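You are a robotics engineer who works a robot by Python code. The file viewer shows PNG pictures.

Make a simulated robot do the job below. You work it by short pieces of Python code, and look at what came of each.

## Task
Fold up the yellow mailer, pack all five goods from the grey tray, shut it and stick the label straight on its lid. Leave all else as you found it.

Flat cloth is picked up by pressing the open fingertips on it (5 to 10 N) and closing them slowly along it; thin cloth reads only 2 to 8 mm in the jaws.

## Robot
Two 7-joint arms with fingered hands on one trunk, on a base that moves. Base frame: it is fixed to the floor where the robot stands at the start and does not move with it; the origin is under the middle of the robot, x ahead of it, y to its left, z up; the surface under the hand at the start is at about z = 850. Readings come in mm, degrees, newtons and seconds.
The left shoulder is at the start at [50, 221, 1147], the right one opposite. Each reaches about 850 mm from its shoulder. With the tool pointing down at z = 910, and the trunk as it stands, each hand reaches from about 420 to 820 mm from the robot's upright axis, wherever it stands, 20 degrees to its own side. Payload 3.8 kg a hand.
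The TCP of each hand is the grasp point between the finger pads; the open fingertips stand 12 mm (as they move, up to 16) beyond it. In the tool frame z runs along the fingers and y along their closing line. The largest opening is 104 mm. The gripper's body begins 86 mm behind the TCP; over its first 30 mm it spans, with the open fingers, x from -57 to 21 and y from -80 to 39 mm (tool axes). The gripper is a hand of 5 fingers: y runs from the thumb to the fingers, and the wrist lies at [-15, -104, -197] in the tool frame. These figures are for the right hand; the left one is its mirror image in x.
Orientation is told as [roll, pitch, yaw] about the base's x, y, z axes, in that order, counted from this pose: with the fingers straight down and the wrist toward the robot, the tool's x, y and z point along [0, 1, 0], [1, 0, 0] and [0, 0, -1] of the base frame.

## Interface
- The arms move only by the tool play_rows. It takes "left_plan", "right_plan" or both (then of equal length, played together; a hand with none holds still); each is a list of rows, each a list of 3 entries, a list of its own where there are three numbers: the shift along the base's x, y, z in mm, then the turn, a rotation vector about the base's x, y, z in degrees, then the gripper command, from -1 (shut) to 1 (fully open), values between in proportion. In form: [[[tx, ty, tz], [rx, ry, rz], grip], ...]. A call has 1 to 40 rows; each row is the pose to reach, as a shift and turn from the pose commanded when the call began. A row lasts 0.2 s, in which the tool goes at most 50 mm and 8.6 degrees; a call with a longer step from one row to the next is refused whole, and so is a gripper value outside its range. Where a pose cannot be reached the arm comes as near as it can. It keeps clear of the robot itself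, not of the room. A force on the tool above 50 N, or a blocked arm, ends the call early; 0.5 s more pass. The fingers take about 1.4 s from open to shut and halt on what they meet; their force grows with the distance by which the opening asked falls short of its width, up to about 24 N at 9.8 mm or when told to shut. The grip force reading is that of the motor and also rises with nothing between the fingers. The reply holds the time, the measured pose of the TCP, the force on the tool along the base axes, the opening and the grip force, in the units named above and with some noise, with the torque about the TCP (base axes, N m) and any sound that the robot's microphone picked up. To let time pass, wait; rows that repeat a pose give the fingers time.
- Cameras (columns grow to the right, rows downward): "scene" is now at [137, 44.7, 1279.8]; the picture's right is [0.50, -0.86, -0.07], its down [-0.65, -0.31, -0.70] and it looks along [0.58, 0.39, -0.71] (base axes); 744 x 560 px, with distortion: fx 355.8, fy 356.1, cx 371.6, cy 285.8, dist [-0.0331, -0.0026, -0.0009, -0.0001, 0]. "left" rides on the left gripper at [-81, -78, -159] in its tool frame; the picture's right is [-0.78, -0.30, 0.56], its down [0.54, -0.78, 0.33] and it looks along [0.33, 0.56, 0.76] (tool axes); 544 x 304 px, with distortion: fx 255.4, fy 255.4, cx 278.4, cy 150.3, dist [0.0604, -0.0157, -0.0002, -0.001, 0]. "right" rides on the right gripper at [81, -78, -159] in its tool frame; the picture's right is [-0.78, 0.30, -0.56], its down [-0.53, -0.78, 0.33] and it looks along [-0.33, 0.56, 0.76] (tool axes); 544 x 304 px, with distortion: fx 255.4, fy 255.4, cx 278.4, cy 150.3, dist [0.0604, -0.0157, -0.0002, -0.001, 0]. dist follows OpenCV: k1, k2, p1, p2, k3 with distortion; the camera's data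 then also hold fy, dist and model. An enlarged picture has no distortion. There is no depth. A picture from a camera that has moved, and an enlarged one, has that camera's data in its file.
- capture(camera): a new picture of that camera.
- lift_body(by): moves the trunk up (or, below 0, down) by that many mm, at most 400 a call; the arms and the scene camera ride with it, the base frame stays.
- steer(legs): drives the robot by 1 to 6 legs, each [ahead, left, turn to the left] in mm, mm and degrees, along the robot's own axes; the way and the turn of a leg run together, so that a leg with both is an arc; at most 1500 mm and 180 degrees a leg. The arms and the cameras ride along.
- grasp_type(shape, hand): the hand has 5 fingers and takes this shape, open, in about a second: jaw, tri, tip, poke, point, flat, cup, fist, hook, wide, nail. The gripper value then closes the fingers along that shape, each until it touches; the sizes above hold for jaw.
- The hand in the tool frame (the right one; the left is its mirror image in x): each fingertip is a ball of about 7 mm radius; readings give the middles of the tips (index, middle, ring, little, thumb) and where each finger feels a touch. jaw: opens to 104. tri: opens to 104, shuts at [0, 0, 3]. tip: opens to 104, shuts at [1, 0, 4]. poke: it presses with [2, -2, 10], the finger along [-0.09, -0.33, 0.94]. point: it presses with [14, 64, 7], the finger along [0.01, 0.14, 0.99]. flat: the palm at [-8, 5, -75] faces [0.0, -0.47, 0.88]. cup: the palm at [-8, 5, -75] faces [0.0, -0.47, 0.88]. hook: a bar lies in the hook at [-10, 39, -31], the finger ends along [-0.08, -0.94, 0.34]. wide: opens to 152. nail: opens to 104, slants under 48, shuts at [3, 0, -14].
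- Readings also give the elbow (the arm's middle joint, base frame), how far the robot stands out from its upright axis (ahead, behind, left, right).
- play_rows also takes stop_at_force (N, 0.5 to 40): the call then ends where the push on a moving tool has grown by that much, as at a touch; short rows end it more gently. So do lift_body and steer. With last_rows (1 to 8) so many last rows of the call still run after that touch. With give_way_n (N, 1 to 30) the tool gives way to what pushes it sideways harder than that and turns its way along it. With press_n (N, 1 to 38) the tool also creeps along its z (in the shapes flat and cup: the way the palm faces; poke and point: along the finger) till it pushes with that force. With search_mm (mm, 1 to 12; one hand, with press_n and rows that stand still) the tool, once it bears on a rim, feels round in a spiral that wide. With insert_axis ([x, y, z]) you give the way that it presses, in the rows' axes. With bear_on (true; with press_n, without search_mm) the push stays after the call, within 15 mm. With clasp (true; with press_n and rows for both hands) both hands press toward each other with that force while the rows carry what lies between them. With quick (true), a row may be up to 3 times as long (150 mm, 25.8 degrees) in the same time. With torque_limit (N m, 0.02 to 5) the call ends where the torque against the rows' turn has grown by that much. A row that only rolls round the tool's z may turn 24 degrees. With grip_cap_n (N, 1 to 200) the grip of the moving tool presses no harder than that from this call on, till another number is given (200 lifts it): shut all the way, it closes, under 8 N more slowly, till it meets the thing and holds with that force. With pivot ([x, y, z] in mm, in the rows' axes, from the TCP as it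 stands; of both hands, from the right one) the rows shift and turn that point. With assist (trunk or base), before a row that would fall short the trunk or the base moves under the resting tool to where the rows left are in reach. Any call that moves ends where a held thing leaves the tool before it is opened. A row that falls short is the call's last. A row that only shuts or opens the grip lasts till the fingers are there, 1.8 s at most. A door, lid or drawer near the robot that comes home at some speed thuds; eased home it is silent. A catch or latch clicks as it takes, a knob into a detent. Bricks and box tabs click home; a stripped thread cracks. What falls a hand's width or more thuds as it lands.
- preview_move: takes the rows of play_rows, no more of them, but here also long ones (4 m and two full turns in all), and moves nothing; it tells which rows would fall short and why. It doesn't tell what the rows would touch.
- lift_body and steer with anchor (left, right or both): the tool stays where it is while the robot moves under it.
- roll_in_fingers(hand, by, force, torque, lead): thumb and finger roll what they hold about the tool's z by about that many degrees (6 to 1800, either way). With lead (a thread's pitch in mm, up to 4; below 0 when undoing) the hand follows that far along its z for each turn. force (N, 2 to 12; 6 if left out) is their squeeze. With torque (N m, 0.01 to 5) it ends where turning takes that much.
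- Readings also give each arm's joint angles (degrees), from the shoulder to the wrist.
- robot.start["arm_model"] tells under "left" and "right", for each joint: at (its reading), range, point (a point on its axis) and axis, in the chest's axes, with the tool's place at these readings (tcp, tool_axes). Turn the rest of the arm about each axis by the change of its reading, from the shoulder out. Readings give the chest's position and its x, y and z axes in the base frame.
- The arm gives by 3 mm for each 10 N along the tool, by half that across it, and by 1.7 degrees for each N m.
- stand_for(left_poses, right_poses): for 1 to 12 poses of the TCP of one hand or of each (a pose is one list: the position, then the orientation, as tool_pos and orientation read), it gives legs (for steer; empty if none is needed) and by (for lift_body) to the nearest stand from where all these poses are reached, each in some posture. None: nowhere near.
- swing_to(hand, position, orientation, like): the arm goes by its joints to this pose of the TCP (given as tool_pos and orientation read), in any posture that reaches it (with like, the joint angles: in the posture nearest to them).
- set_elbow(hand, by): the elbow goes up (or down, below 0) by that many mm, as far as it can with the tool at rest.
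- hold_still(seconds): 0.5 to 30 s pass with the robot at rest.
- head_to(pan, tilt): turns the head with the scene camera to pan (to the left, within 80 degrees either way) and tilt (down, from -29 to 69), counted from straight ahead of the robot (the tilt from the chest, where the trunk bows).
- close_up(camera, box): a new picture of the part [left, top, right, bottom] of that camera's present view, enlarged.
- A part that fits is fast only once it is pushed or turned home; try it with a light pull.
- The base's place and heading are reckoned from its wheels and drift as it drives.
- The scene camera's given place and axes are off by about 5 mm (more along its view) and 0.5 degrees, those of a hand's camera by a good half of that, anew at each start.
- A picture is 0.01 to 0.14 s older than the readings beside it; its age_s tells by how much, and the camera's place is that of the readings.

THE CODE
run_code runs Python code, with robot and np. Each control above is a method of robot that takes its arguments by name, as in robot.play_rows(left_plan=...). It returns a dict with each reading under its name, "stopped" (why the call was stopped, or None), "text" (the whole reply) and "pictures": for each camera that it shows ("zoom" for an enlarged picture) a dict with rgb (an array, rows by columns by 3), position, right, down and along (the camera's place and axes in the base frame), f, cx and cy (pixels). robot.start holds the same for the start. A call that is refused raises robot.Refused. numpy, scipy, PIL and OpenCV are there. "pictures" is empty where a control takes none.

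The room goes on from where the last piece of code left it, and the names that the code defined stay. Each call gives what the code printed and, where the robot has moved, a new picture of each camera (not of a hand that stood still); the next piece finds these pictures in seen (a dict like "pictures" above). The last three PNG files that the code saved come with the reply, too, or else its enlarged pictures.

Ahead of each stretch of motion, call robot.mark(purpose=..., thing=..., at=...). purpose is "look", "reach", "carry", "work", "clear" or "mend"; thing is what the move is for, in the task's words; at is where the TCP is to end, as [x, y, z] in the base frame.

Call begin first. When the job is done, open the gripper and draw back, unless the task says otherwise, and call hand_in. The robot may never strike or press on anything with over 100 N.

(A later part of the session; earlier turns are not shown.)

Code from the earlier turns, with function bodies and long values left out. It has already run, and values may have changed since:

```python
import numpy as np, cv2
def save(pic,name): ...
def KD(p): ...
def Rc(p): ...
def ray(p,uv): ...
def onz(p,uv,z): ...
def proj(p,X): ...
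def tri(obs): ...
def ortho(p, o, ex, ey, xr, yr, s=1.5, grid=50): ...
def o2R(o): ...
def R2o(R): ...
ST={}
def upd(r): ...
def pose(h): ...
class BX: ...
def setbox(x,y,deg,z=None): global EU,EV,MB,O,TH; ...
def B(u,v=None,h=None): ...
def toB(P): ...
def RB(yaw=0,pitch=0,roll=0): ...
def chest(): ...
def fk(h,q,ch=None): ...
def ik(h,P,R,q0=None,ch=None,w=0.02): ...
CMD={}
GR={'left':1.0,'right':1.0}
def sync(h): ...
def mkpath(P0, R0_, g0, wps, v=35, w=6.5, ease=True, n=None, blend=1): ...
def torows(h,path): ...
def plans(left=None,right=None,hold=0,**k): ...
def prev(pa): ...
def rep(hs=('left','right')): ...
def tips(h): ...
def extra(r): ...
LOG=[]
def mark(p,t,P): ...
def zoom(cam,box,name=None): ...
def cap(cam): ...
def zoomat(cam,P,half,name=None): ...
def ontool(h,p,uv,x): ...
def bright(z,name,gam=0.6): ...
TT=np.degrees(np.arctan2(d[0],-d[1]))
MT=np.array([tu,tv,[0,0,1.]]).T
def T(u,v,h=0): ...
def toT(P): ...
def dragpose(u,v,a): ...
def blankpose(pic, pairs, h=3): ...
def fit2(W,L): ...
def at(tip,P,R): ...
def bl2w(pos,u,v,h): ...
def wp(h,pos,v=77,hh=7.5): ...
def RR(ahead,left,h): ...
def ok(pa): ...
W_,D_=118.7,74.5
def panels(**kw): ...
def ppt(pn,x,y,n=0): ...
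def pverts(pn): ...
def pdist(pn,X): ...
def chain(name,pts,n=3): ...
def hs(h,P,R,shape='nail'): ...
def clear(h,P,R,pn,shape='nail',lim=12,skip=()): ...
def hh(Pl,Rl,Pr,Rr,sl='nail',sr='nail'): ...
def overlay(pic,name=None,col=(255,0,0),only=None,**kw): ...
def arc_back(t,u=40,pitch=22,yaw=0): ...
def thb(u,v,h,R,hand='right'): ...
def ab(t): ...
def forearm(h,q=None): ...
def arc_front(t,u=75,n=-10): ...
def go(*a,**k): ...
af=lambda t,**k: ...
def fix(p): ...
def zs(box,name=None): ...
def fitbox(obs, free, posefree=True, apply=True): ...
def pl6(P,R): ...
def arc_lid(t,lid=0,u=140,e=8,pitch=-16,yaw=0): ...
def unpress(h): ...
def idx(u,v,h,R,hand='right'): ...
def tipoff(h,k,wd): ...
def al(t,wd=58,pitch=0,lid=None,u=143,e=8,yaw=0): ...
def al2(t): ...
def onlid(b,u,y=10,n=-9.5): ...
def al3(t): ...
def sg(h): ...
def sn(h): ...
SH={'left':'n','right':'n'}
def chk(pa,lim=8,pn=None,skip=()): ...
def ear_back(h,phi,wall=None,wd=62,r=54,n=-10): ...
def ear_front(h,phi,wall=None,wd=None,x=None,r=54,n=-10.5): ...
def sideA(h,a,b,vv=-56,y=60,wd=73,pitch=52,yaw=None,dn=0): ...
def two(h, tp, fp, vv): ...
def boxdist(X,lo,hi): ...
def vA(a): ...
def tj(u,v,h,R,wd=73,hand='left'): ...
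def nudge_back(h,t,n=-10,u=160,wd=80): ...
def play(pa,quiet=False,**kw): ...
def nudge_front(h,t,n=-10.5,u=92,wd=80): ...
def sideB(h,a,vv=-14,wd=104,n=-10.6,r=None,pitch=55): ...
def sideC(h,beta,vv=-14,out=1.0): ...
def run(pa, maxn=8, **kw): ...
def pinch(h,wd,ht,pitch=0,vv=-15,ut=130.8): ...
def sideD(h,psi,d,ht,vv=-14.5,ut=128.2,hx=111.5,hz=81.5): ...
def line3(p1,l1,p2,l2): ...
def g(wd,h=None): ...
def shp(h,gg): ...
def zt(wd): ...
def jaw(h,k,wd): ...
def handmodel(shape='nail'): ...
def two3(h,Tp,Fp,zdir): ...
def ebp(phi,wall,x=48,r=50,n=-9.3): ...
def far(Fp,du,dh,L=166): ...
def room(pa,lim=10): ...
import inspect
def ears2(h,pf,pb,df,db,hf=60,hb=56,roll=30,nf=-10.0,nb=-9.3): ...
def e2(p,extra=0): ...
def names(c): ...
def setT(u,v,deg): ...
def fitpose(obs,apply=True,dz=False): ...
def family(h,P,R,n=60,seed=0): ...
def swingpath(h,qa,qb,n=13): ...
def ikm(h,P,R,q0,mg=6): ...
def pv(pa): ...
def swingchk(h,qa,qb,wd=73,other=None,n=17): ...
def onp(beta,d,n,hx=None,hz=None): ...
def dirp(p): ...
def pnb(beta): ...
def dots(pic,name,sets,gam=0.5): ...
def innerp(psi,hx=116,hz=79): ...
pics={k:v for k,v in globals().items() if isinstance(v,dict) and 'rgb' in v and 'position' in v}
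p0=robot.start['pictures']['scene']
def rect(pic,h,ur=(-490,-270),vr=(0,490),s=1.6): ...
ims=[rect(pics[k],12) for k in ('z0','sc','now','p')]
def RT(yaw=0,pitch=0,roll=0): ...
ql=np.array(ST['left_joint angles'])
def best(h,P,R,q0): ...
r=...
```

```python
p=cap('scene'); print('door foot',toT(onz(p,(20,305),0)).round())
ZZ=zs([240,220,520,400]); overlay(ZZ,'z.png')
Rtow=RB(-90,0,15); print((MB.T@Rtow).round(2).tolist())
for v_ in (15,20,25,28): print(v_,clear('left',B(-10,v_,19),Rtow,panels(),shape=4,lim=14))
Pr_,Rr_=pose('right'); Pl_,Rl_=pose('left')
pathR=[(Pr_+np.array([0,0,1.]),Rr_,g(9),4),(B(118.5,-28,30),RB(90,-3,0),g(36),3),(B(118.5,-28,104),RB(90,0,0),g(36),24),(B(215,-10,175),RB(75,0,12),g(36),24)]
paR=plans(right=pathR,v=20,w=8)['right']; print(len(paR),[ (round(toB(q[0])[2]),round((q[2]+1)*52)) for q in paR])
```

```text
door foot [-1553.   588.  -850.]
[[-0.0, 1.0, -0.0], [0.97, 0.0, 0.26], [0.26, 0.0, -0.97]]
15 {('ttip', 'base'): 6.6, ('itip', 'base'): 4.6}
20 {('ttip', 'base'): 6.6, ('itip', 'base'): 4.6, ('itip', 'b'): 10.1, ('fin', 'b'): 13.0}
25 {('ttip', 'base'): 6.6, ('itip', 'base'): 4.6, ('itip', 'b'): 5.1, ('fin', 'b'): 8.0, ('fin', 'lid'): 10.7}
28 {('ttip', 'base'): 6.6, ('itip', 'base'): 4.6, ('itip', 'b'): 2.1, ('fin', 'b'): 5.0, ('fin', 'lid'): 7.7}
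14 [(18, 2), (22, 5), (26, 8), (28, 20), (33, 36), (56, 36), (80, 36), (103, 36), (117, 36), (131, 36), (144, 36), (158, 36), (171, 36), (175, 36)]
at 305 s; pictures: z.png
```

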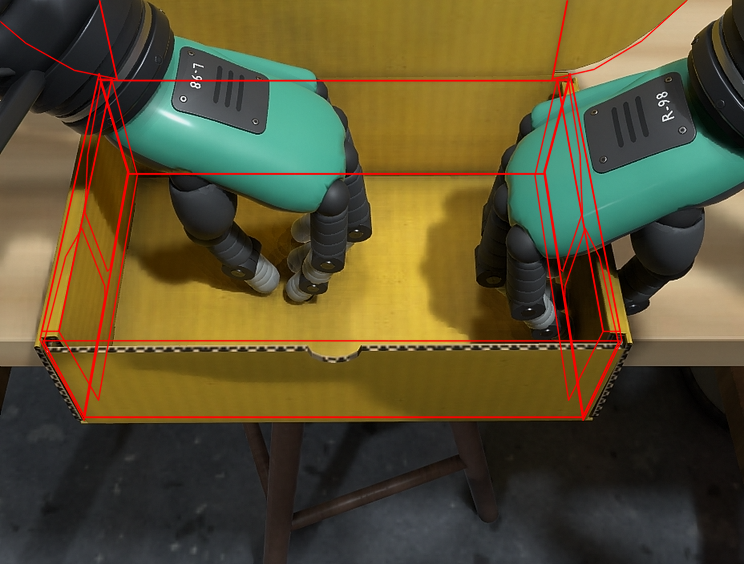

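```python
Pc,Rc_=CMD['left']
hold_=[(Pc,Rc_,g(4))]*4
CM=dict(CMD)
pL1=plans(left=[(B(-27,0,19),RB(-90,2,2),g(4),6),(B(-10,24,19),Rtow,g(4),12),(B(-10,34,19),Rtow,g(4),8),(B(-8,130,19),Rtow,g(4),16),(B(-8,145,19),Rtow,g(4),8)],v=15,w=8)['left']
paL=hold_+pL1; N=len(paL); print(N)
paR2=paR+[paR[-1]]*(N-len(paR))
pa={'left':paL,'right':paR2}; assert ok(pa)
print([(round(toB(a[0])[1]),round(toB(b[0])[2])) for a,b in zip(paL,paR2)])
mark('carry','yellow mailer: slide it back onto the table',paL[-1][0])
r=run(pa)
ZZ=zs([240,130,520,340]); bright(ZZ,'z0.png')
```

```text
19
[(-2, 18), (-2, 22), (-2, 26), (-2, 28), (-2, 33), (-1, 56), (4, 80), (13, 103), (23, 117), (31, 131), (44, 144), (60, 158), (76, 171), (92, 175), (108, 175), (124, 175), (135, 175), (142, 175), (145, 175)]
  > left_touch: [[-10.2, 8.5, 12.3], -, -, [49.2, 14.2, -10.1], -]
  > left joints allow a turn about the tool's z of: [140.0, -160.0]
  > right joints allow a turn about the tool's z of: [210.0, -140.0]
left uvh [ -5.6 148.1  16.5] ypr [-90.3   0.3  14.9] F [-1.  -1.2  2.6] w 4.2 gf 0.0 q [55, 24, -45, 90, 68, -73, -52]
right uvh [216.6 -11.2 174.7] ypr [75.2 -0.1 11.9] F [ 0.5 -0.4 -0.3] w 35.7 gf 0.0 q [50, 62, -22, 115, 110, -93, -25]
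at 310 s; pictures: scene, right, left, z0.png
```

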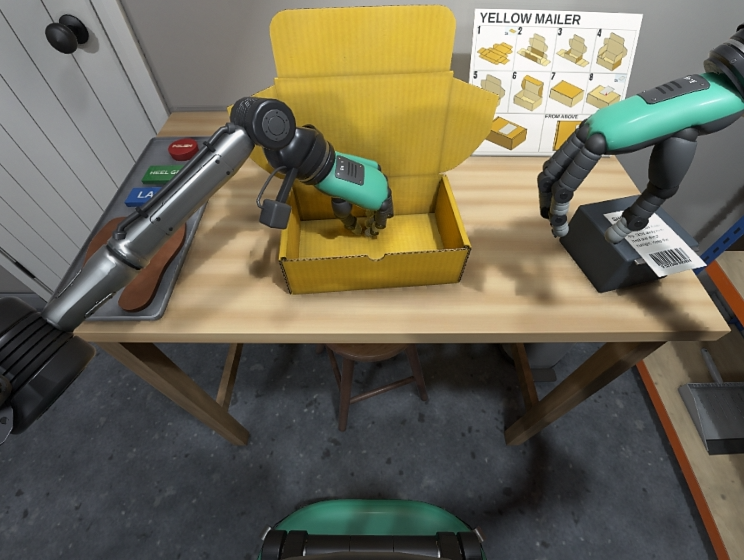

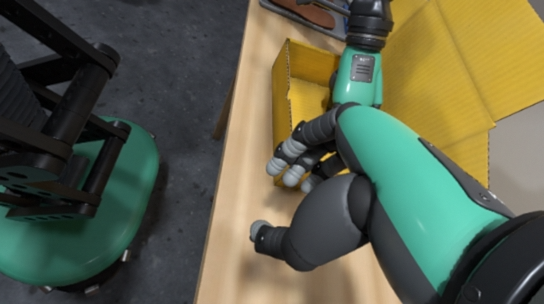

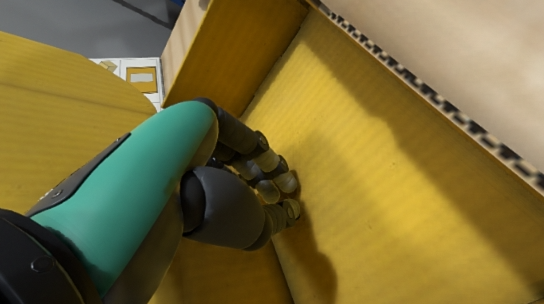

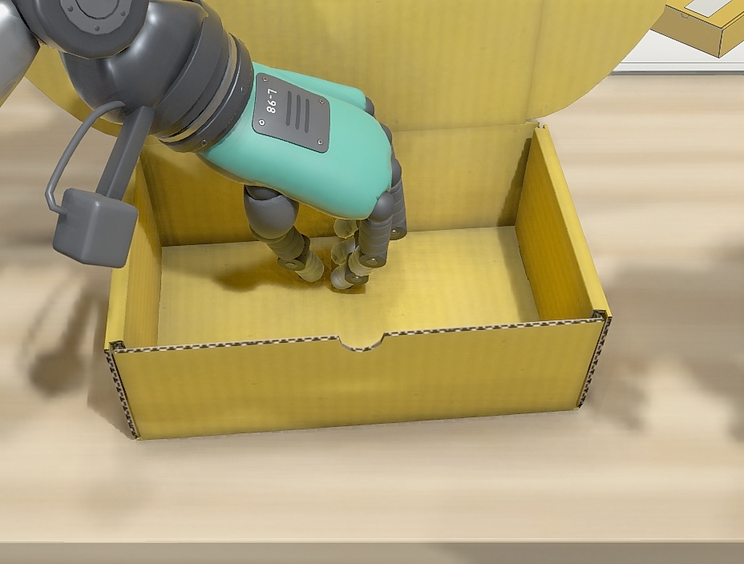

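```python
setT(0,148,4)
fitpose([(ZZ,(114,351),(-118.7,-75.6,77.5)),(ZZ,(605,319),(118.7,-75.6,77.5)),(ZZ,(138,439),(-119,-76.5,0)),(ZZ,(579,408),(119,-76.5,0)),(ZZ,(161,246),(-113,74.5,2.3)),(ZZ,(515,226),(113,74.5,2.3))])
z=zs([200,0,540,310]); overlay(z,'z.png'); rep()
im=ortho(pics['now'],T(0,0,10),MT[:,0],MT[:,1],(-460,-280),(10,230),s=3.2,grid=20)
im2=ortho(pics['p'],T(0,0,10),MT[:,0],MT[:,1],(-460,-280),(10,230),s=3.2,grid=20)
save(np.hstack([im,im2]),'o.png')
print(panels()['wr'][1],panels()['t'][1])
```

```text
pose [  2.8 148.5   5.2] res mm [0.4, -1.2, -0.5, -0.9, 2.8, 1.9, -2.7, 2.7, 1.1, -0.5, -1.1, -0.9]
left uvh [-10.5  33.9  16.5] ypr [-95.2   0.3  14.9] F [-1.1 -1.1  2.6] w 4.2 gf 0.0 q [55, 24, -45, 90, 68, -73, -52]
right uvh [ 197.4 -143.6  174.7] ypr [70.3 -0.1 11.9] F [ 0.5 -0.5 -0.3] w 35.7 gf 0.0 q [50, 62, -22, 115, 110, -93, -25]
[(1, 0), (7, 20), (24, 40), (61, 66), (114, 66), (137, 0)] [(-105, 0), (105, 0), (105, 52), (98, 65), (86, 69.5), (-86, 69.5), (-98, 65), (-105, 52)]
at 310 s; pictures: z.png, o.png
```

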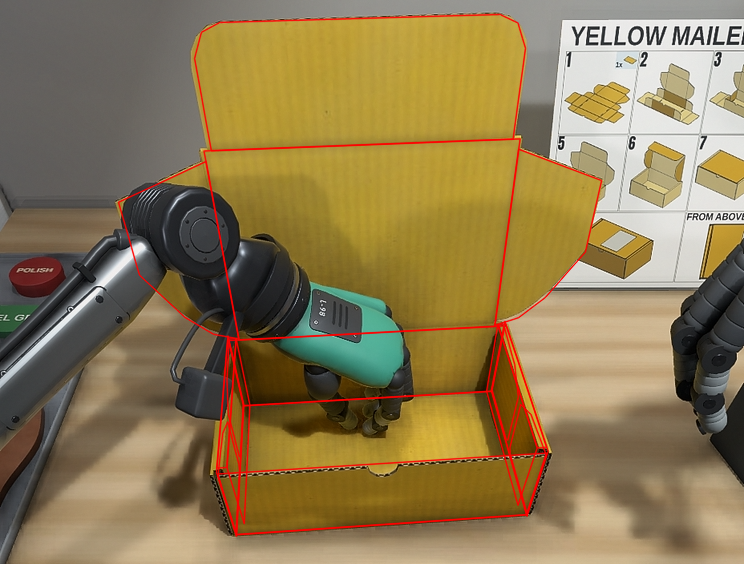

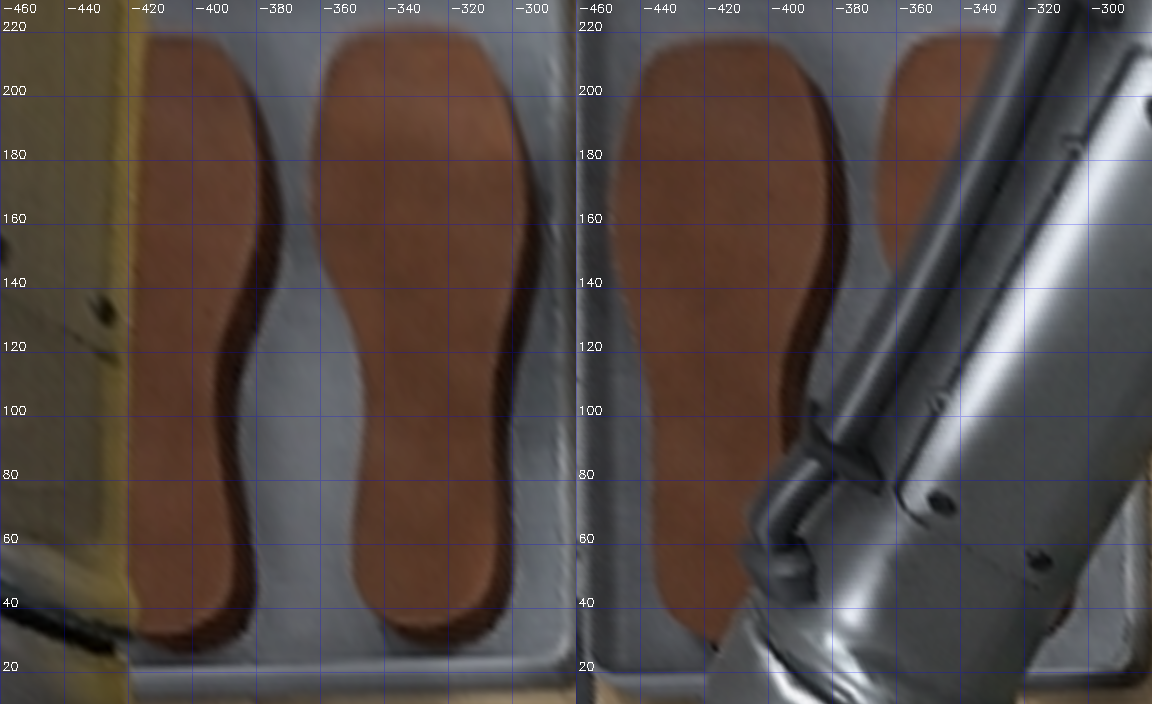

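```python
pathL=[(B(-10,24,26),RB(-94,0,12),g(4),10),(B(-20,0,100),RB(-94,0,4),g(20),26),(B(-90,-15,112),RT(-90),g(40),36),(T(-270,100,108),RT(-90),g(54),40),(T(-333,95,66),RT(-90),g(54),25)]
pa=plans(left=pathL,v=25,w=8); print(len(pa['left'])); assert ok(pa); chk(pa,lim=10); room(pa)
mark('reach','insole',pathL[-1][0])
r=run(pa)
HL=cap('left'); HS=zs([40,190,210,330])
im=ortho(HL,T(0,0,10),MT[:,0],MT[:,1],(-460,-270),(0,230),s=3.2,grid=20)
im2=ortho(HS,T(0,0,10),MT[:,0],MT[:,1],(-460,-270),(0,230),s=3.2,grid=20)
save(np.hstack([im,im2]),'o.png')
```

```text
16
16 rows; near: {('l', 'ttip', 'base'): (8.6, 0), ('l', 'itip', 'base'): (6.7, 0), ('l', 'itip', 'b'): (1.6, 0), ('l', 'fin', 'b'): (4.6, 0), ('l', 'fin', 'lid'): (8.1, 0)} hands (161, 'fin', 'fin', 4)
room {('l', 'table'): (9.2, 'itip', 0)}
  > left joints allow a turn about the tool's z of: [110.0, -150.0]
left uvh [-338.2  -20.4   65.4] ypr [-95.6   0.3   0. ] F [-0.5 -0.  -0.6] w 52.3 gf 0.0 q [41, 57, -17, 88, 98, -100, -73]
at 313 s; pictures: scene, left, o.png
```

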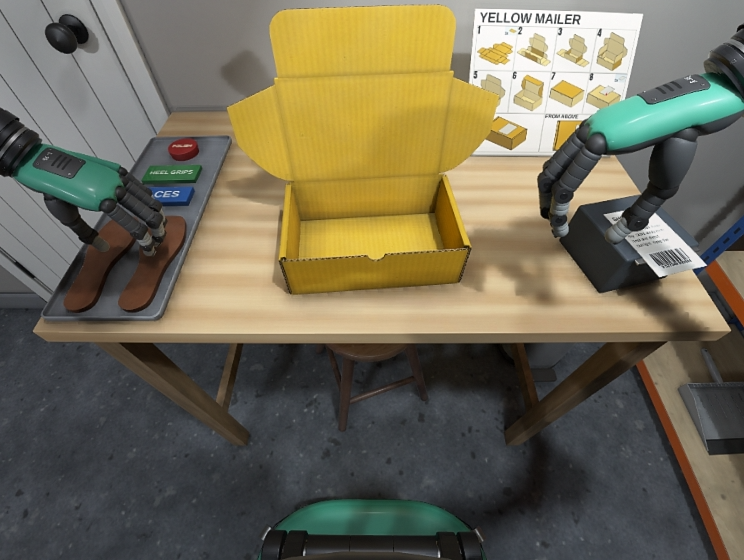

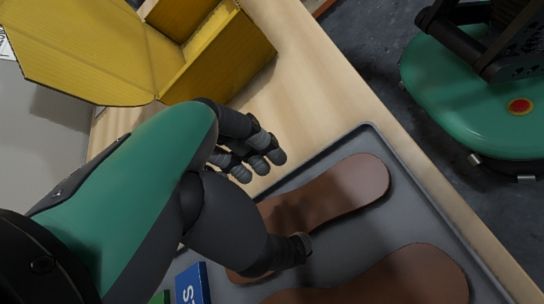

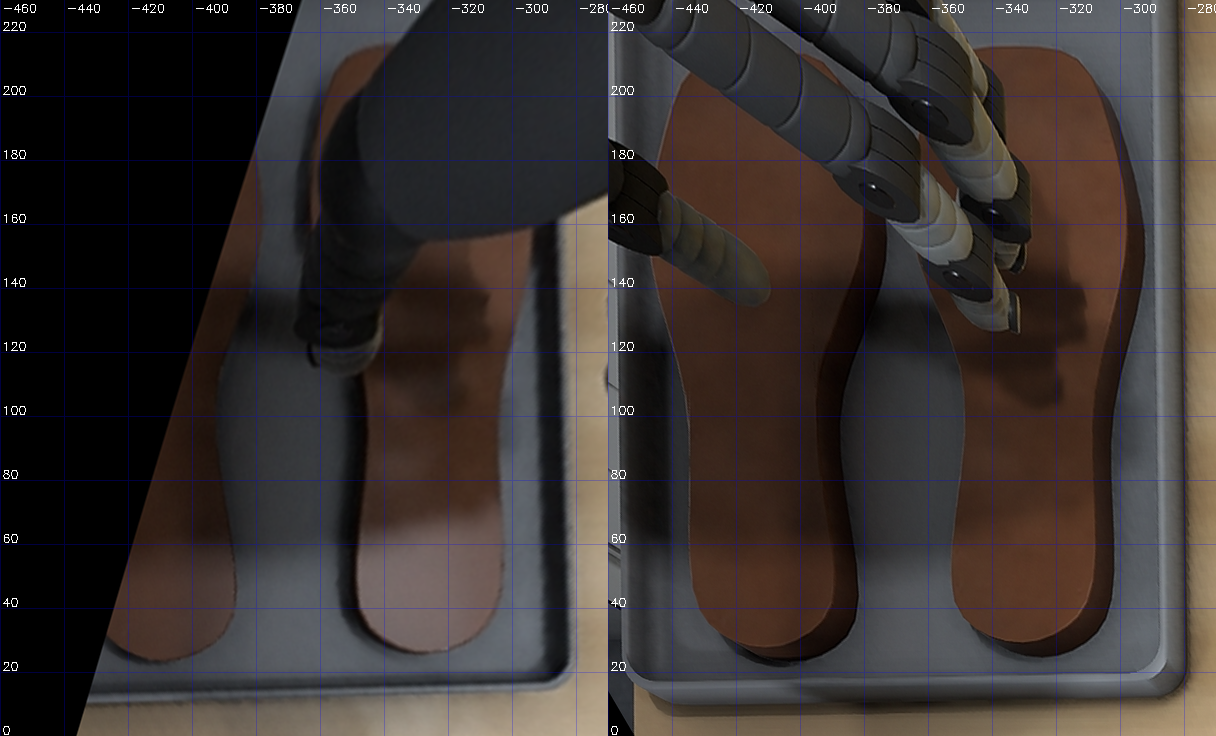

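```python
Rg=RT(-90); Pg=T(-328.7,90,0)
pa=plans(left=[(Pg+[0,0,27],Rg,g(51),18)],v=18,w=8); assert ok(pa); r=run(pa)
pa=plans(left=[(Pg+[0,0,11],Rg,g(51),4)],v=4,w=8)
r=play(pa,stop_at_force=2.5)
print(toT(pose('left')[0]),toT(CMD['left'][0]),ST['left_touch'],ST['left_fingertips'])
z=zs([105,245,185,310]); bright(z,'z.png'); zl_=zoom('left',[200,110,380,270]); bright(zl_,'l.png',0.5)
```

```text
> left joints allow a turn about the tool's z of: [110.0, -220.0]
left uvh [-333.4  -26.    27.1] ypr [-95.6   0.3   0. ] F [0.4 0.2 0.1] w 51.2 gf 0.0 q [36, 58, -18, 89, 98, -95, -76]
  > left_touch: [-, [11.2, 39.9, 5.9], -, -, -]
  > left joints allow a turn about the tool's z of: [110.0, -160.0]
  > stopped in row 5 (left hand): the force on the tool changed by as much as was asked; the commanded pose now lies on the row's line, as far along as the tool got
STOPPED stopped in row 5 (left hand): the force on the tool changed by as much as was asked; the commanded pose now lies on the row's line, as far along as the tool got
left uvh [-332.6  -27.9   17.9] ypr [-95.6   0.3  -0.1] F [0.5 1.1 0.3] w 51.2 gf 0.0 q [35, 57, -18, 89, 98, -94, -77]
[-325.9   90.7   17.9] [-325.9   90.7   17.9] [None, [11.2, 39.9, 5.9], None, None, None] [[-5.4, 32.8, 4.5], [11.9, 31.6, 4.6], [28.1, 34.0, 1.2], [42.1, 34.8, -11.5], [0.1, -33.8, 3.1]]
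at 316 s; pictures: scene, left, z.png, l.png
```

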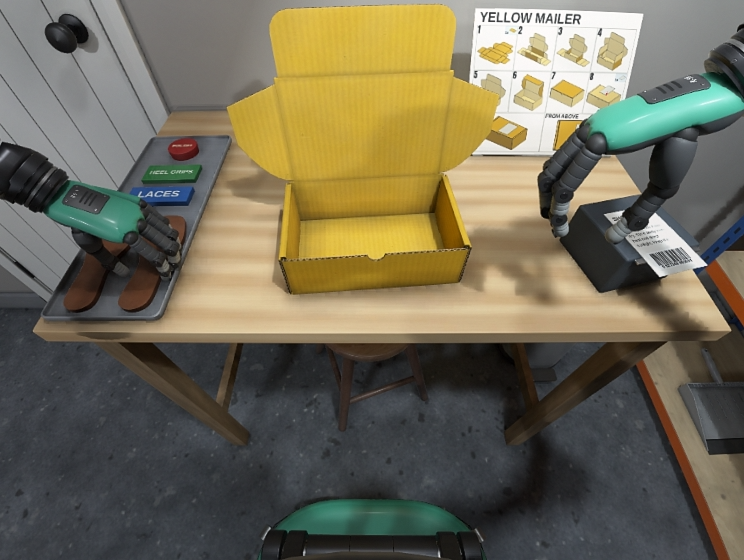

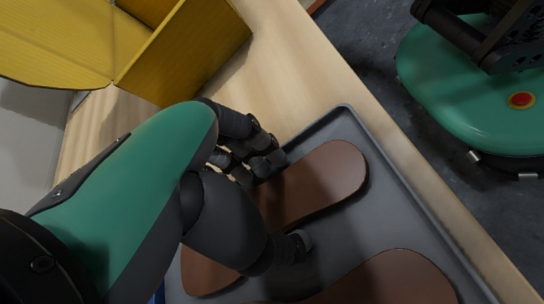

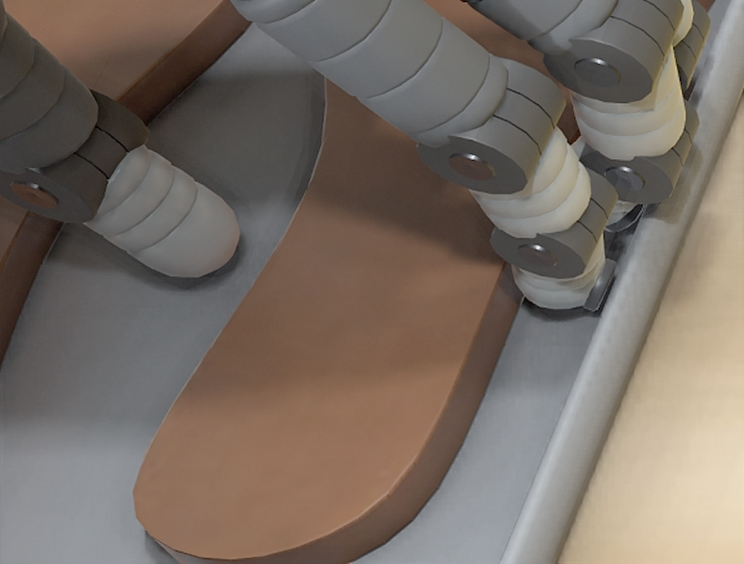

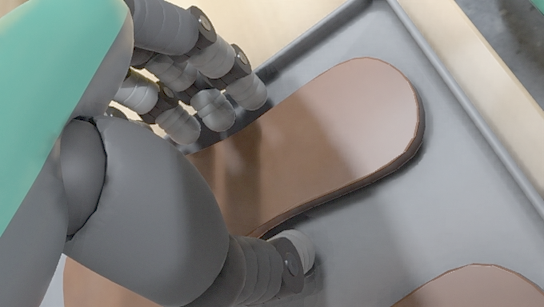

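```python
P_,R_=CMD['left']
pa={'left':[(P_+MT@np.array([-2.2,0,0.]),R_,g(48)),(P_+MT@np.array([-2.2,0,-2.]),R_,g(46)),(P_+MT@np.array([-2.2,0,-4.]),R_,g(46)),(P_+MT@np.array([-2.2,0,-5.5]),R_,g(46))]}
r=play(pa,stop_at_force=2.5,grip_cap_n=10)
print(toT(pose('left')[0]),toT(CMD['left'][0]),ST['left_touch'])
P_,R_=CMD['left']
r=play({'left':[(P_,R_,-1.0),(P_,R_,-1.0)]},grip_cap_n=10)
print(toT(pose('left')[0]),ST['left_touch'],ST['left_fingertips'])
z=zs([105,245,185,310]); bright(z,'z.png'); zl_=zoom('left',[200,110,380,270]); bright(zl_,'l.png',0.5)
```

```text
> left_touch: [-, -, -, -, [-4.3, -35.7, 11.9]]
  > left joints allow a turn about the tool's z of: [110.0, -160.0]
  > stopped in row 4 (left hand): the force on the tool changed by as much as was asked; the commanded pose now lies on the row's line, as far along as the tool got
STOPPED stopped in row 4 (left hand): the force on the tool changed by as much as was asked; the commanded pose now lies on the row's line, as far along as the tool got
left uvh [-335.6  -26.8   16.5] ypr [-95.6   0.3   0. ] F [ 0.5 -0.3  0.6] w 47.6 gf 0.1 q [35, 57, -18, 88, 97, -94, -77]
[-329.    91.5   16.5] [-329.    91.5   16.5] [None, None, None, None, [-4.3, -35.7, 11.9]]
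  > left_mean force: [-0.02, 0.07, 1.93]
  > left_touch: [[-7.2, 20.9, 4.1], [11.4, 17.6, 4.1], [27.4, 20.4, 3.9], -, [-0.5, -21.6, 3.8]]
  > right_mean force: [0.07, 0.11, -0.04]
  > left joints allow a turn about the tool's z of: [110.0, -160.0]
left uvh [-335.9  -26.9   16.9] ypr [-95.6   0.3   0. ] F [ 0.6 -0.1  2.6] w 35.0 gf 9.7 q [35, 57, -18, 88, 97, -94, -77]
[-329.3   91.4   16.9] [[-7.2, 20.9, 4.1], [11.4, 17.6, 4.1], [27.4, 20.4, 3.9], None, [-0.5, -21.6, 3.8]] [[-5.7, 24.3, 4.1], [11.0, 23.6, 4.3], [28.2, 23.6, 0.3], [42.3, 21.5, -11.7], [-0.3, -25.9, 2.8]]
at 319 s; pictures: scene, left, z.png, l.png
```

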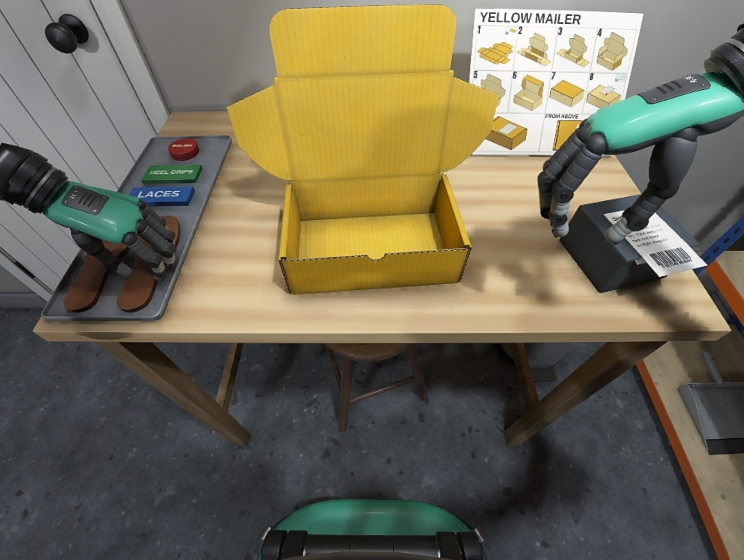

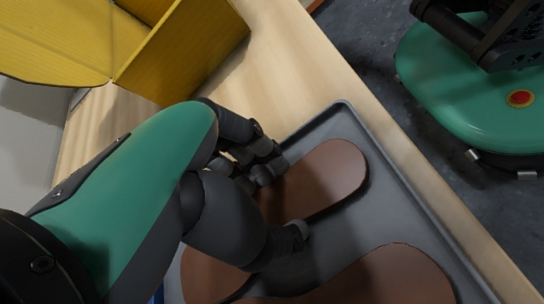

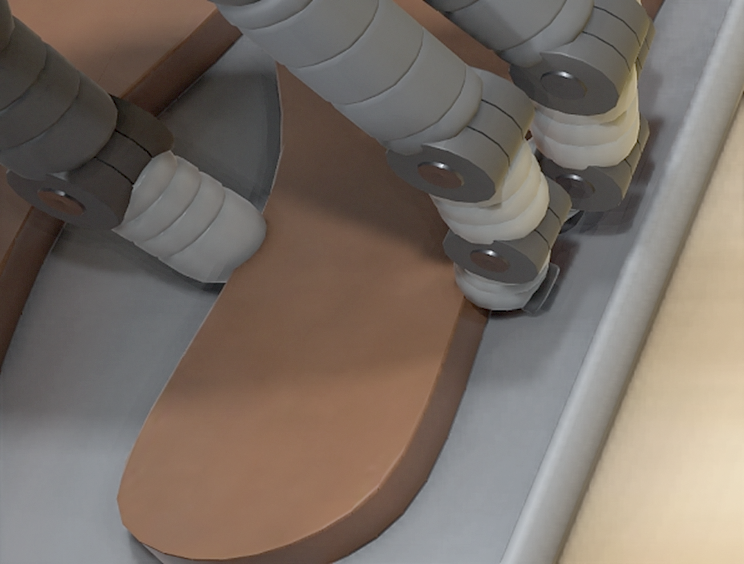

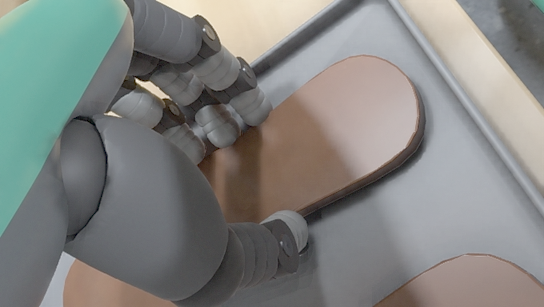

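```python
P_,R_=CMD['left']
Rpl=RB(-1.5,0,0)
pathL=[(P_+[0,0,22],R_,-1.,7),(P_+MT@np.array([15,0,75.]),RT(-86),-1.,18),(T(-200,105,122),RT(-52),-1.,28),(B(-40,-5,125),RB(-12,0,0),-1.,28),(B(30,4,108),Rpl,-1.,18)]
pa=plans(left=pathL,v=25,w=7); print(len(pa['left'])); assert ok(pa); chk(pa,lim=15)
print(clear('left',B(30,4,14.5),Rpl,panels(),shape=48,lim=25),hh(B(30,4,14.5),Rpl,*pose('right'),48,36))
mark('carry','insole',B(30,4,14.5))
r=play(pa)
print(ST['left_touch'])
z=zs([250,100,520,310]); overlay(z,'z.png')
```

```text
24
24 rows; near: {} hands (30, 'cam', 'fin', 23)
{('ttip', 'base'): 2.0, ('thb', 'base'): 22.0, ('itip', 'base'): 1.0, ('fin', 'base'): 18.0, ('thb', 'f'): 22.5, ('fin', 'b'): 19.4, ('fin', 'lid'): 19.7} (15, 'cam', 'fin')
  > left joints allow a turn about the tool's z of: [130.0, -130.0]
  > stopped in row 10 (left hand): the held thing left the tool; the commanded pose is now the measured one
STOPPED stopped in row 10 (left hand): the held thing left the tool; the commanded pose is now the measured one
left uvh [-304.6  -27.9   93.7] ypr [-86.2  -0.4   0. ] F [-0.4 -0.3 -0.3] w 16.5 gf 0.0 q [40, 59, -15, 98, 98, -94, -57]
[[-7.2, 20.9, 4.1], [11.4, 17.6, 4.1], [27.4, 20.4, 3.9], None, [-0.5, -21.6, 3.8]]
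at 321 s; pictures: scene, left, z.png
```

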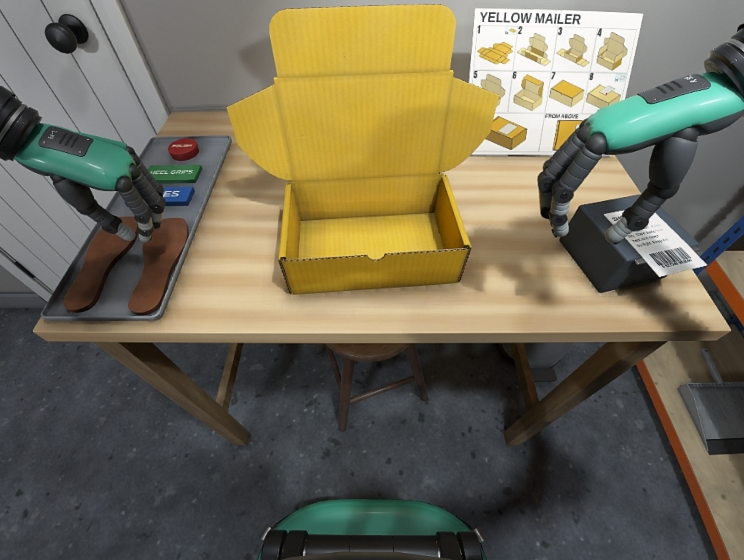

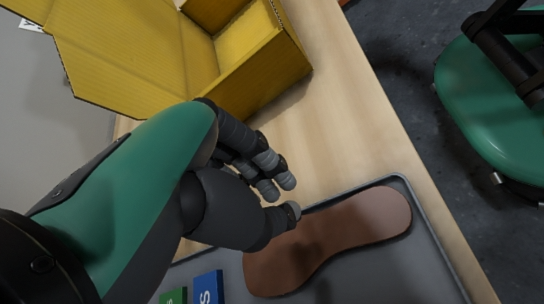

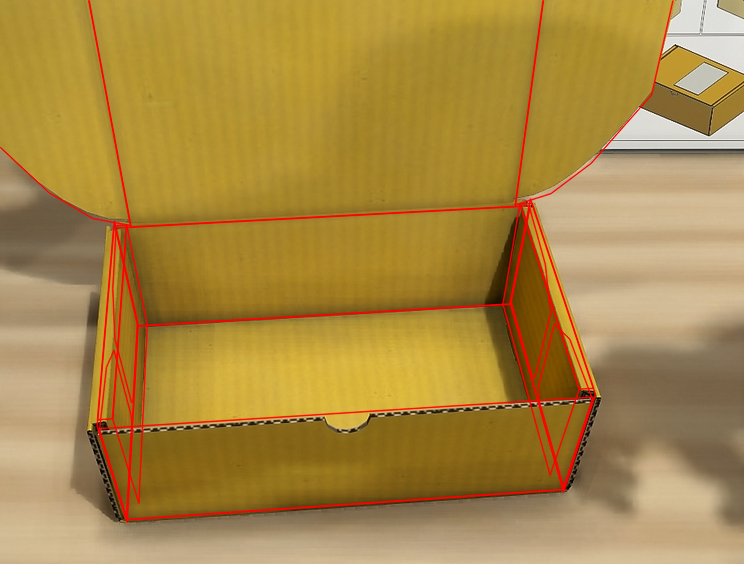

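```python
print(r.get('heard'),r['text'][:60]); print(toT(pose('left')[0]),ST['left_width'])
HL=zoom('left',[200,130,460,304]); HS=zs([40,190,220,330])
im=ortho(HL,T(0,0,12.5),MT[:,0],MT[:,1],(-420,-260),(0,230),s=3.2,grid=20)
im2=ortho(HS,T(0,0,12.5),MT[:,0],MT[:,1],(-460,-260),(0,230),s=3.2,grid=20)
im=(255*(np.asarray(im)/255.)**0.6).astype(np.uint8)
save(np.hstack([im,im2]),'o.png')
z=zs([115,260,195,325]); bright(z,'z.png')
bright(HL,'l.png',0.5)
```

```text
None time_s: 321.1
left_tool_pos: [312.1, 550.7, 943.7]
left_orie
[-298.    93.2   93.7] 16.5
at 321 s; pictures: o.png, z.png, l.png
```

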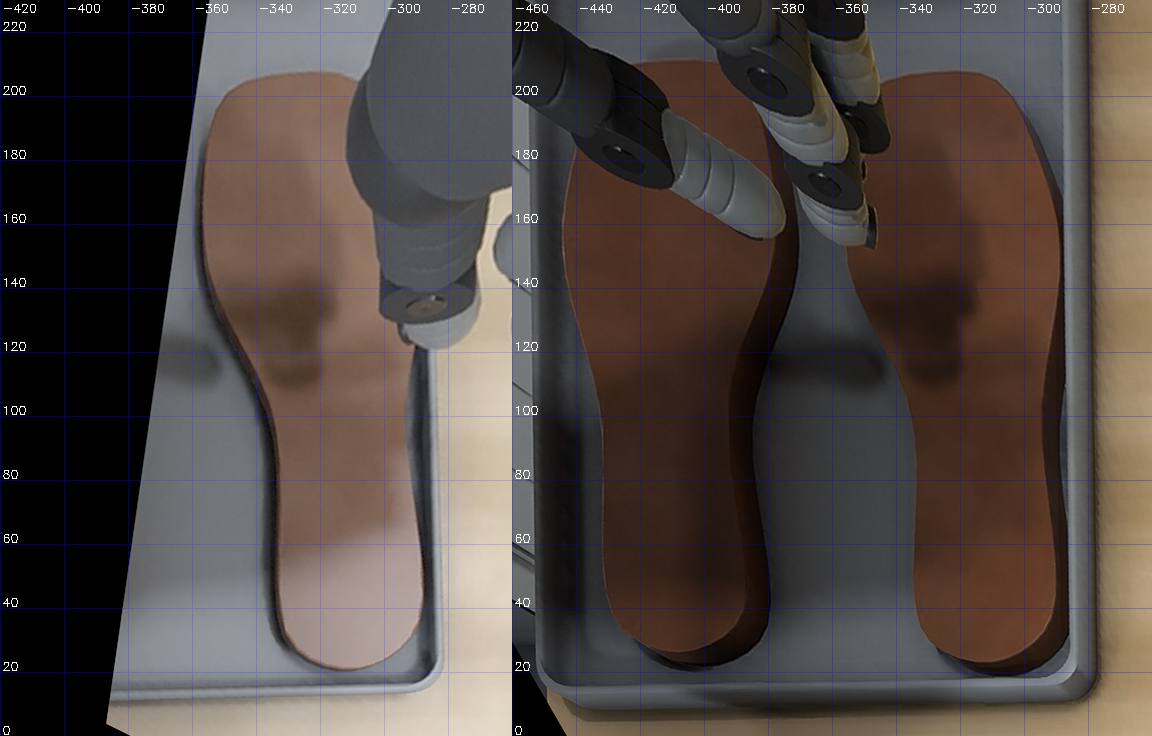

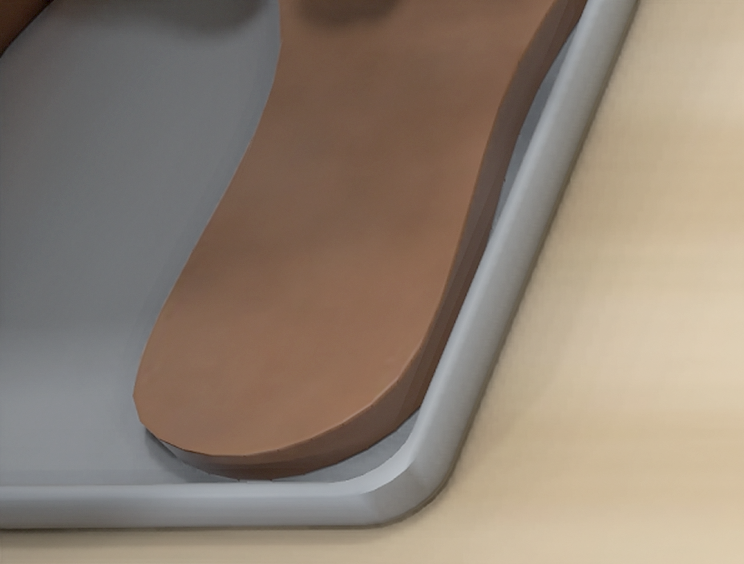

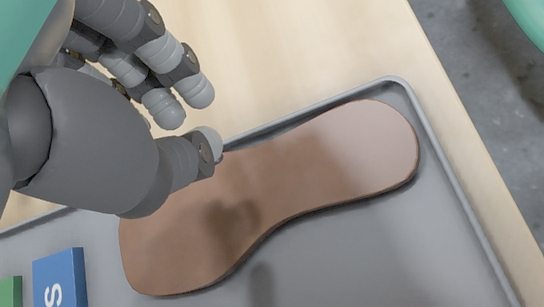

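```python
for wd in (0,10,20,30,40,48,56,70,104):
    print(wd,tipoff('left','i',wd).round(1),tipoff('left','t',wd).round(1))
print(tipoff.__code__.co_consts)
seen_=set()
for l in LOG:
    for h in('left','right'):
        if l.get(h+'_shape')=='nail':
            key=(h,round(l[h+'_width']/3))
            if key in seen_: continue
            seen_.add(key); print(h,l[h+'_width'],l[h+'_fingertips'],l.get(h+'_touch'))
```

```text
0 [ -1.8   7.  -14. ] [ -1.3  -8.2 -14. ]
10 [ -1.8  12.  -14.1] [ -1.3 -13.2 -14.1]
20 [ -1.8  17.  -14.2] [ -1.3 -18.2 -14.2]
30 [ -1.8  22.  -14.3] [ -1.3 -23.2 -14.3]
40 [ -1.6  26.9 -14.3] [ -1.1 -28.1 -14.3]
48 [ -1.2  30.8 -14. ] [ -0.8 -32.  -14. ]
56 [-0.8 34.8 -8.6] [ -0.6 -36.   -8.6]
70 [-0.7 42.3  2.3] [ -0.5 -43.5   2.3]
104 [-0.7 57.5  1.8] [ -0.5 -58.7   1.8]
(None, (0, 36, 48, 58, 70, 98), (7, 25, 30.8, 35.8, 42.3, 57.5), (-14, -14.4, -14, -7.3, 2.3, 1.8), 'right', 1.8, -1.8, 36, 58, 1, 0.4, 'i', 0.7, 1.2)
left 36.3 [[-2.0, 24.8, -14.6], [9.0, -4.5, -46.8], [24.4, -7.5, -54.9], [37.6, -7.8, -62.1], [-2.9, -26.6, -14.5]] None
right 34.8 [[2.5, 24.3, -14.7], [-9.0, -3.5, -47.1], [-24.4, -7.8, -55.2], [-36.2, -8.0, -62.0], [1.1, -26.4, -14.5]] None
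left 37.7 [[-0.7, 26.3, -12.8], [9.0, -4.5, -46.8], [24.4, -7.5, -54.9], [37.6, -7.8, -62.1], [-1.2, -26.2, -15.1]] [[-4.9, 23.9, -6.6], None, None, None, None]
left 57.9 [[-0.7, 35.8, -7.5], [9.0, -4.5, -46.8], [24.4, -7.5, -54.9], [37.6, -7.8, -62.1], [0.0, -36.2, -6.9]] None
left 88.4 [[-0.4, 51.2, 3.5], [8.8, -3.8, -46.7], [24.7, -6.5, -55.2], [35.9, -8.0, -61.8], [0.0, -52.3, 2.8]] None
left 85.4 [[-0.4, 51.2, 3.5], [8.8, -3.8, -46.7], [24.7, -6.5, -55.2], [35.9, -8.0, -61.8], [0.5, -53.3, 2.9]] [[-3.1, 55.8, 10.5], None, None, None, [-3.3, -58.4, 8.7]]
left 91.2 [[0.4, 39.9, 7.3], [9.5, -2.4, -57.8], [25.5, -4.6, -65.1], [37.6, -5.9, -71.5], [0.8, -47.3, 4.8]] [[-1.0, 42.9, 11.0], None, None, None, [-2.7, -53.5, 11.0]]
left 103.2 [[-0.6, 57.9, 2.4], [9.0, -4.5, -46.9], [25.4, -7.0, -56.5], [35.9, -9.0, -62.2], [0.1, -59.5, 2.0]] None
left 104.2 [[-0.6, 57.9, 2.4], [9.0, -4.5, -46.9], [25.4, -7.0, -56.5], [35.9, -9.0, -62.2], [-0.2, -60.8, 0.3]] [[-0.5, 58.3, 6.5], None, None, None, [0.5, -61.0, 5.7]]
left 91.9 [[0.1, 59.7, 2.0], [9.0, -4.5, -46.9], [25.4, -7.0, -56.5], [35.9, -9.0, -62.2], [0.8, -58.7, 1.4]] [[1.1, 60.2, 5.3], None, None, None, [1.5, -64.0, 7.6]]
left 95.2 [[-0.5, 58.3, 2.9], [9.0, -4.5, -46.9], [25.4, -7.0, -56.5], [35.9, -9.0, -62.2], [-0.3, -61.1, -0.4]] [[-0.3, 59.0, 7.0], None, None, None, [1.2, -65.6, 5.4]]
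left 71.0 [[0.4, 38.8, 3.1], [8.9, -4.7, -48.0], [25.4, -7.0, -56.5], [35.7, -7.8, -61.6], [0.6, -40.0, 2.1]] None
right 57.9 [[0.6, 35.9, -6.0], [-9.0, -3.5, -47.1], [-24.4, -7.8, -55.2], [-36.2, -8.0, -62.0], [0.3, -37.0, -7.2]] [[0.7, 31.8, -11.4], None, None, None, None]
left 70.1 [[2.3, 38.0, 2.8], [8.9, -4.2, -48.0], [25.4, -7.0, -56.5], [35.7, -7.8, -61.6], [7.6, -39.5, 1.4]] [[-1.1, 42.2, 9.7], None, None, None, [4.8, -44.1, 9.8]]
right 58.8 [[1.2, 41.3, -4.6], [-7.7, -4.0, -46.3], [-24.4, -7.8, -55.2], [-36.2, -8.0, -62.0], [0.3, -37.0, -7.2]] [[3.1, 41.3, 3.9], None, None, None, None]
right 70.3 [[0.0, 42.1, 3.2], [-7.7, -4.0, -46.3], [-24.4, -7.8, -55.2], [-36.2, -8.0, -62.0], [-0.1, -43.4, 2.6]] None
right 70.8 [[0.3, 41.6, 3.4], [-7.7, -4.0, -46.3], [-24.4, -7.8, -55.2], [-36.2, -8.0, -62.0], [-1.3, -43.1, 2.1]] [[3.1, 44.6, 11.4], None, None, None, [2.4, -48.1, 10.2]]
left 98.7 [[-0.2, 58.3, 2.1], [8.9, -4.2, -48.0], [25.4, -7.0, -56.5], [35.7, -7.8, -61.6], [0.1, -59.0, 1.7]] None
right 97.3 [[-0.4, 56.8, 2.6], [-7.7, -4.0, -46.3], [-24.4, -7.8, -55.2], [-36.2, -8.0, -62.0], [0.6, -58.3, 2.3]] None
at 321 s; pictures: none, as the robot has not moved
```

```python
mark('mend','insole: draw it away from the tray rim',T(-335,112,28))
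r=robot.grasp_type(shape='nail',hand='left'); upd(r); SH['left']='n'; GR['left']=1.0; sync('left'); rep(['left'])
Rn=RT(-90,-5,0); ti=tipoff('left','i',70)
pa=plans(left=[(at(ti,T(-289,112,45),Rn),Rn,g(70),20),(at(ti,T(-289,112,27),Rn),Rn,g(70),10)],v=18,w=8,hold=1); assert ok(pa); r=run(pa)
def tipsT(h): P_,R_=pose(h); return np.array([toT(P_+R_@np.array(t)) for t in ST[h+'_fingertips']])
print(tipsT('left')[[0,4]],ST['left_width'])
z=zs([120,225,200,290]); bright(z,'z.png'); zl_=zoom('left',[200,110,340,230]); bright(zl_,'l.png',0.5)
```

```text
left uvh [-304.2  -28.1   93.9] ypr [-86.2  -0.4   0. ] F [-0.6  0.  -0.5] w 97.2 gf 0.1 q [40, 59, -16, 98, 98, -94, -57]
  > left joints allow a turn about the tool's z of: [110.0, -150.0]
left uvh [-335.9   -5.5   34.9] ypr [-95.1  -5.2   0.2] F [-0.5 -0.8  0.4] w 70.8 gf 0.1 q [44, 55, -22, 87, 92, -97, -74]
[[-289.8  112.3   28.4]
 [-373.7  114.4   36.8]] 70.8
at 325 s; pictures: scene, left, z.png, l.png
```

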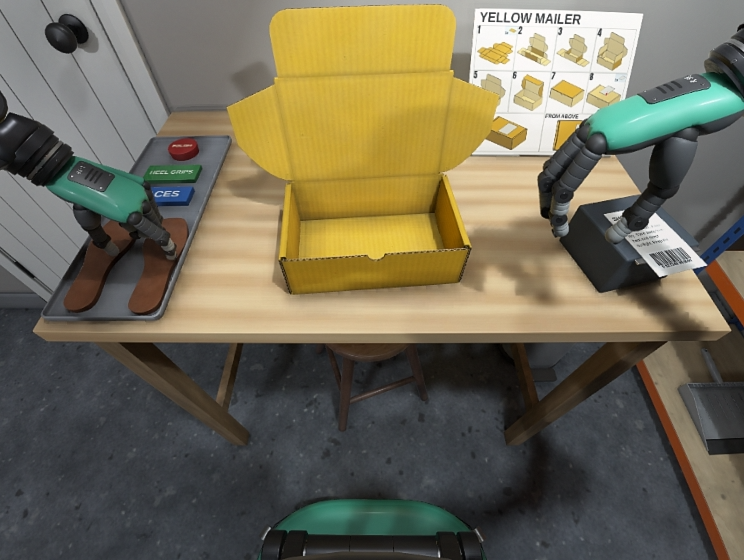

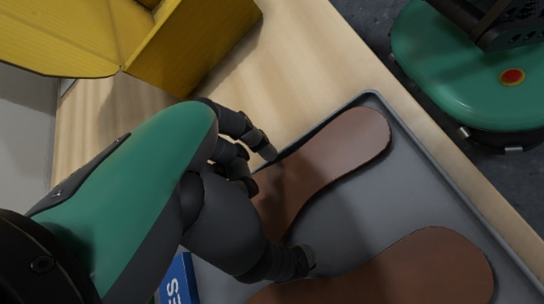

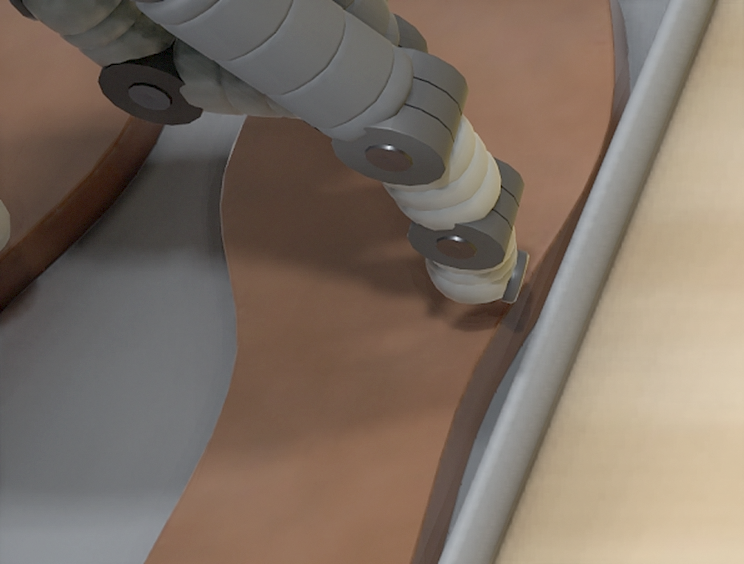

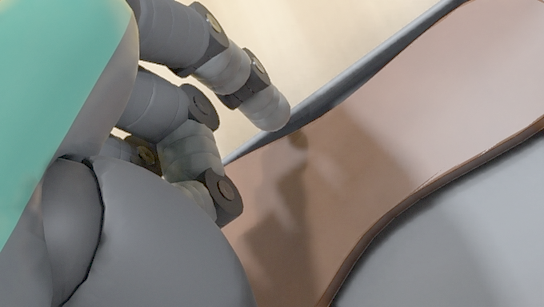

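```python
P_,R_=CMD['left']
pa={'left':[(P_+MT@np.array([1.5,0,-d]),R_,g(70)) for d in (4,7,9,11,13)]}
r=play(pa,stop_at_force=1.8); print(tipsT('left')[[0,4]],ST['left_touch'])
P_,R_=CMD['left']
pa={'left':[(P_+MT@np.array([-d,0,-0.8]),R_,g(70)) for d in (2,5,9,13,17,20,21)]}
r=play(pa); print(tipsT('left')[[0,4]],ST['left_touch'])
HL=zoom('left',[160,80,460,304]); HS=zs([40,190,220,330])
def both(h=12.5,ur=(-460,-270),vr=(0,230),s=3.0):
    a=ortho(HL,T(0,0,h),MT[:,0],MT[:,1],ur,vr,s=s,grid=20); b=ortho(HS,T(0,0,h),MT[:,0],MT[:,1],ur,vr,s=s,grid=20)
    save(np.hstack([(255*(np.asarray(a)/255.)**0.6),(255*(np.asarray(b)/255.)**0.75)]).astype(np.uint8),'o.png')
both()
```

```text
> left_touch: [[-2.8, 45.4, 10.9], -, -, -, -]
  > left joints allow a turn about the tool's z of: [110.0, -150.0]
  > stopped in row 4 (left hand): the force on the tool changed by as much as was asked; the commanded pose now lies on the row's line, as far along as the tool got
STOPPED stopped in row 4 (left hand): the force on the tool changed by as much as was asked; the commanded pose now lies on the row's line, as far along as the tool got
left uvh [-334.1   -6.7   26.4] ypr [-95.3  -5.    0.1] F [-0.5 -0.3  1.6] w 70.7 gf 0.1 q [43, 55, -22, 87, 91, -96, -74]
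[[-287.9  111.1   20.1]
 [-371.8  113.5   28.1]] [[-2.8, 45.4, 10.9], None, None, None, None]
  > left_touch: [[-2.1, 46.1, 10.7], -, -, -, -]
  > left joints allow a turn about the tool's z of: [110.0, -160.0]
left uvh [-354.7   -4.5   25.9] ypr [-95.1  -5.1   0.2] F [ 1.  -0.5  1.2] w 70.8 gf 0.1 q [43, 56, -22, 84, 92, -98, -78]
[[-308.6  111.6   19.5]
 [-392.5  113.7   27.7]] [[-2.1, 46.1, 10.7], None, None, None, None]
at 328 s; pictures: scene, left, o.png
```

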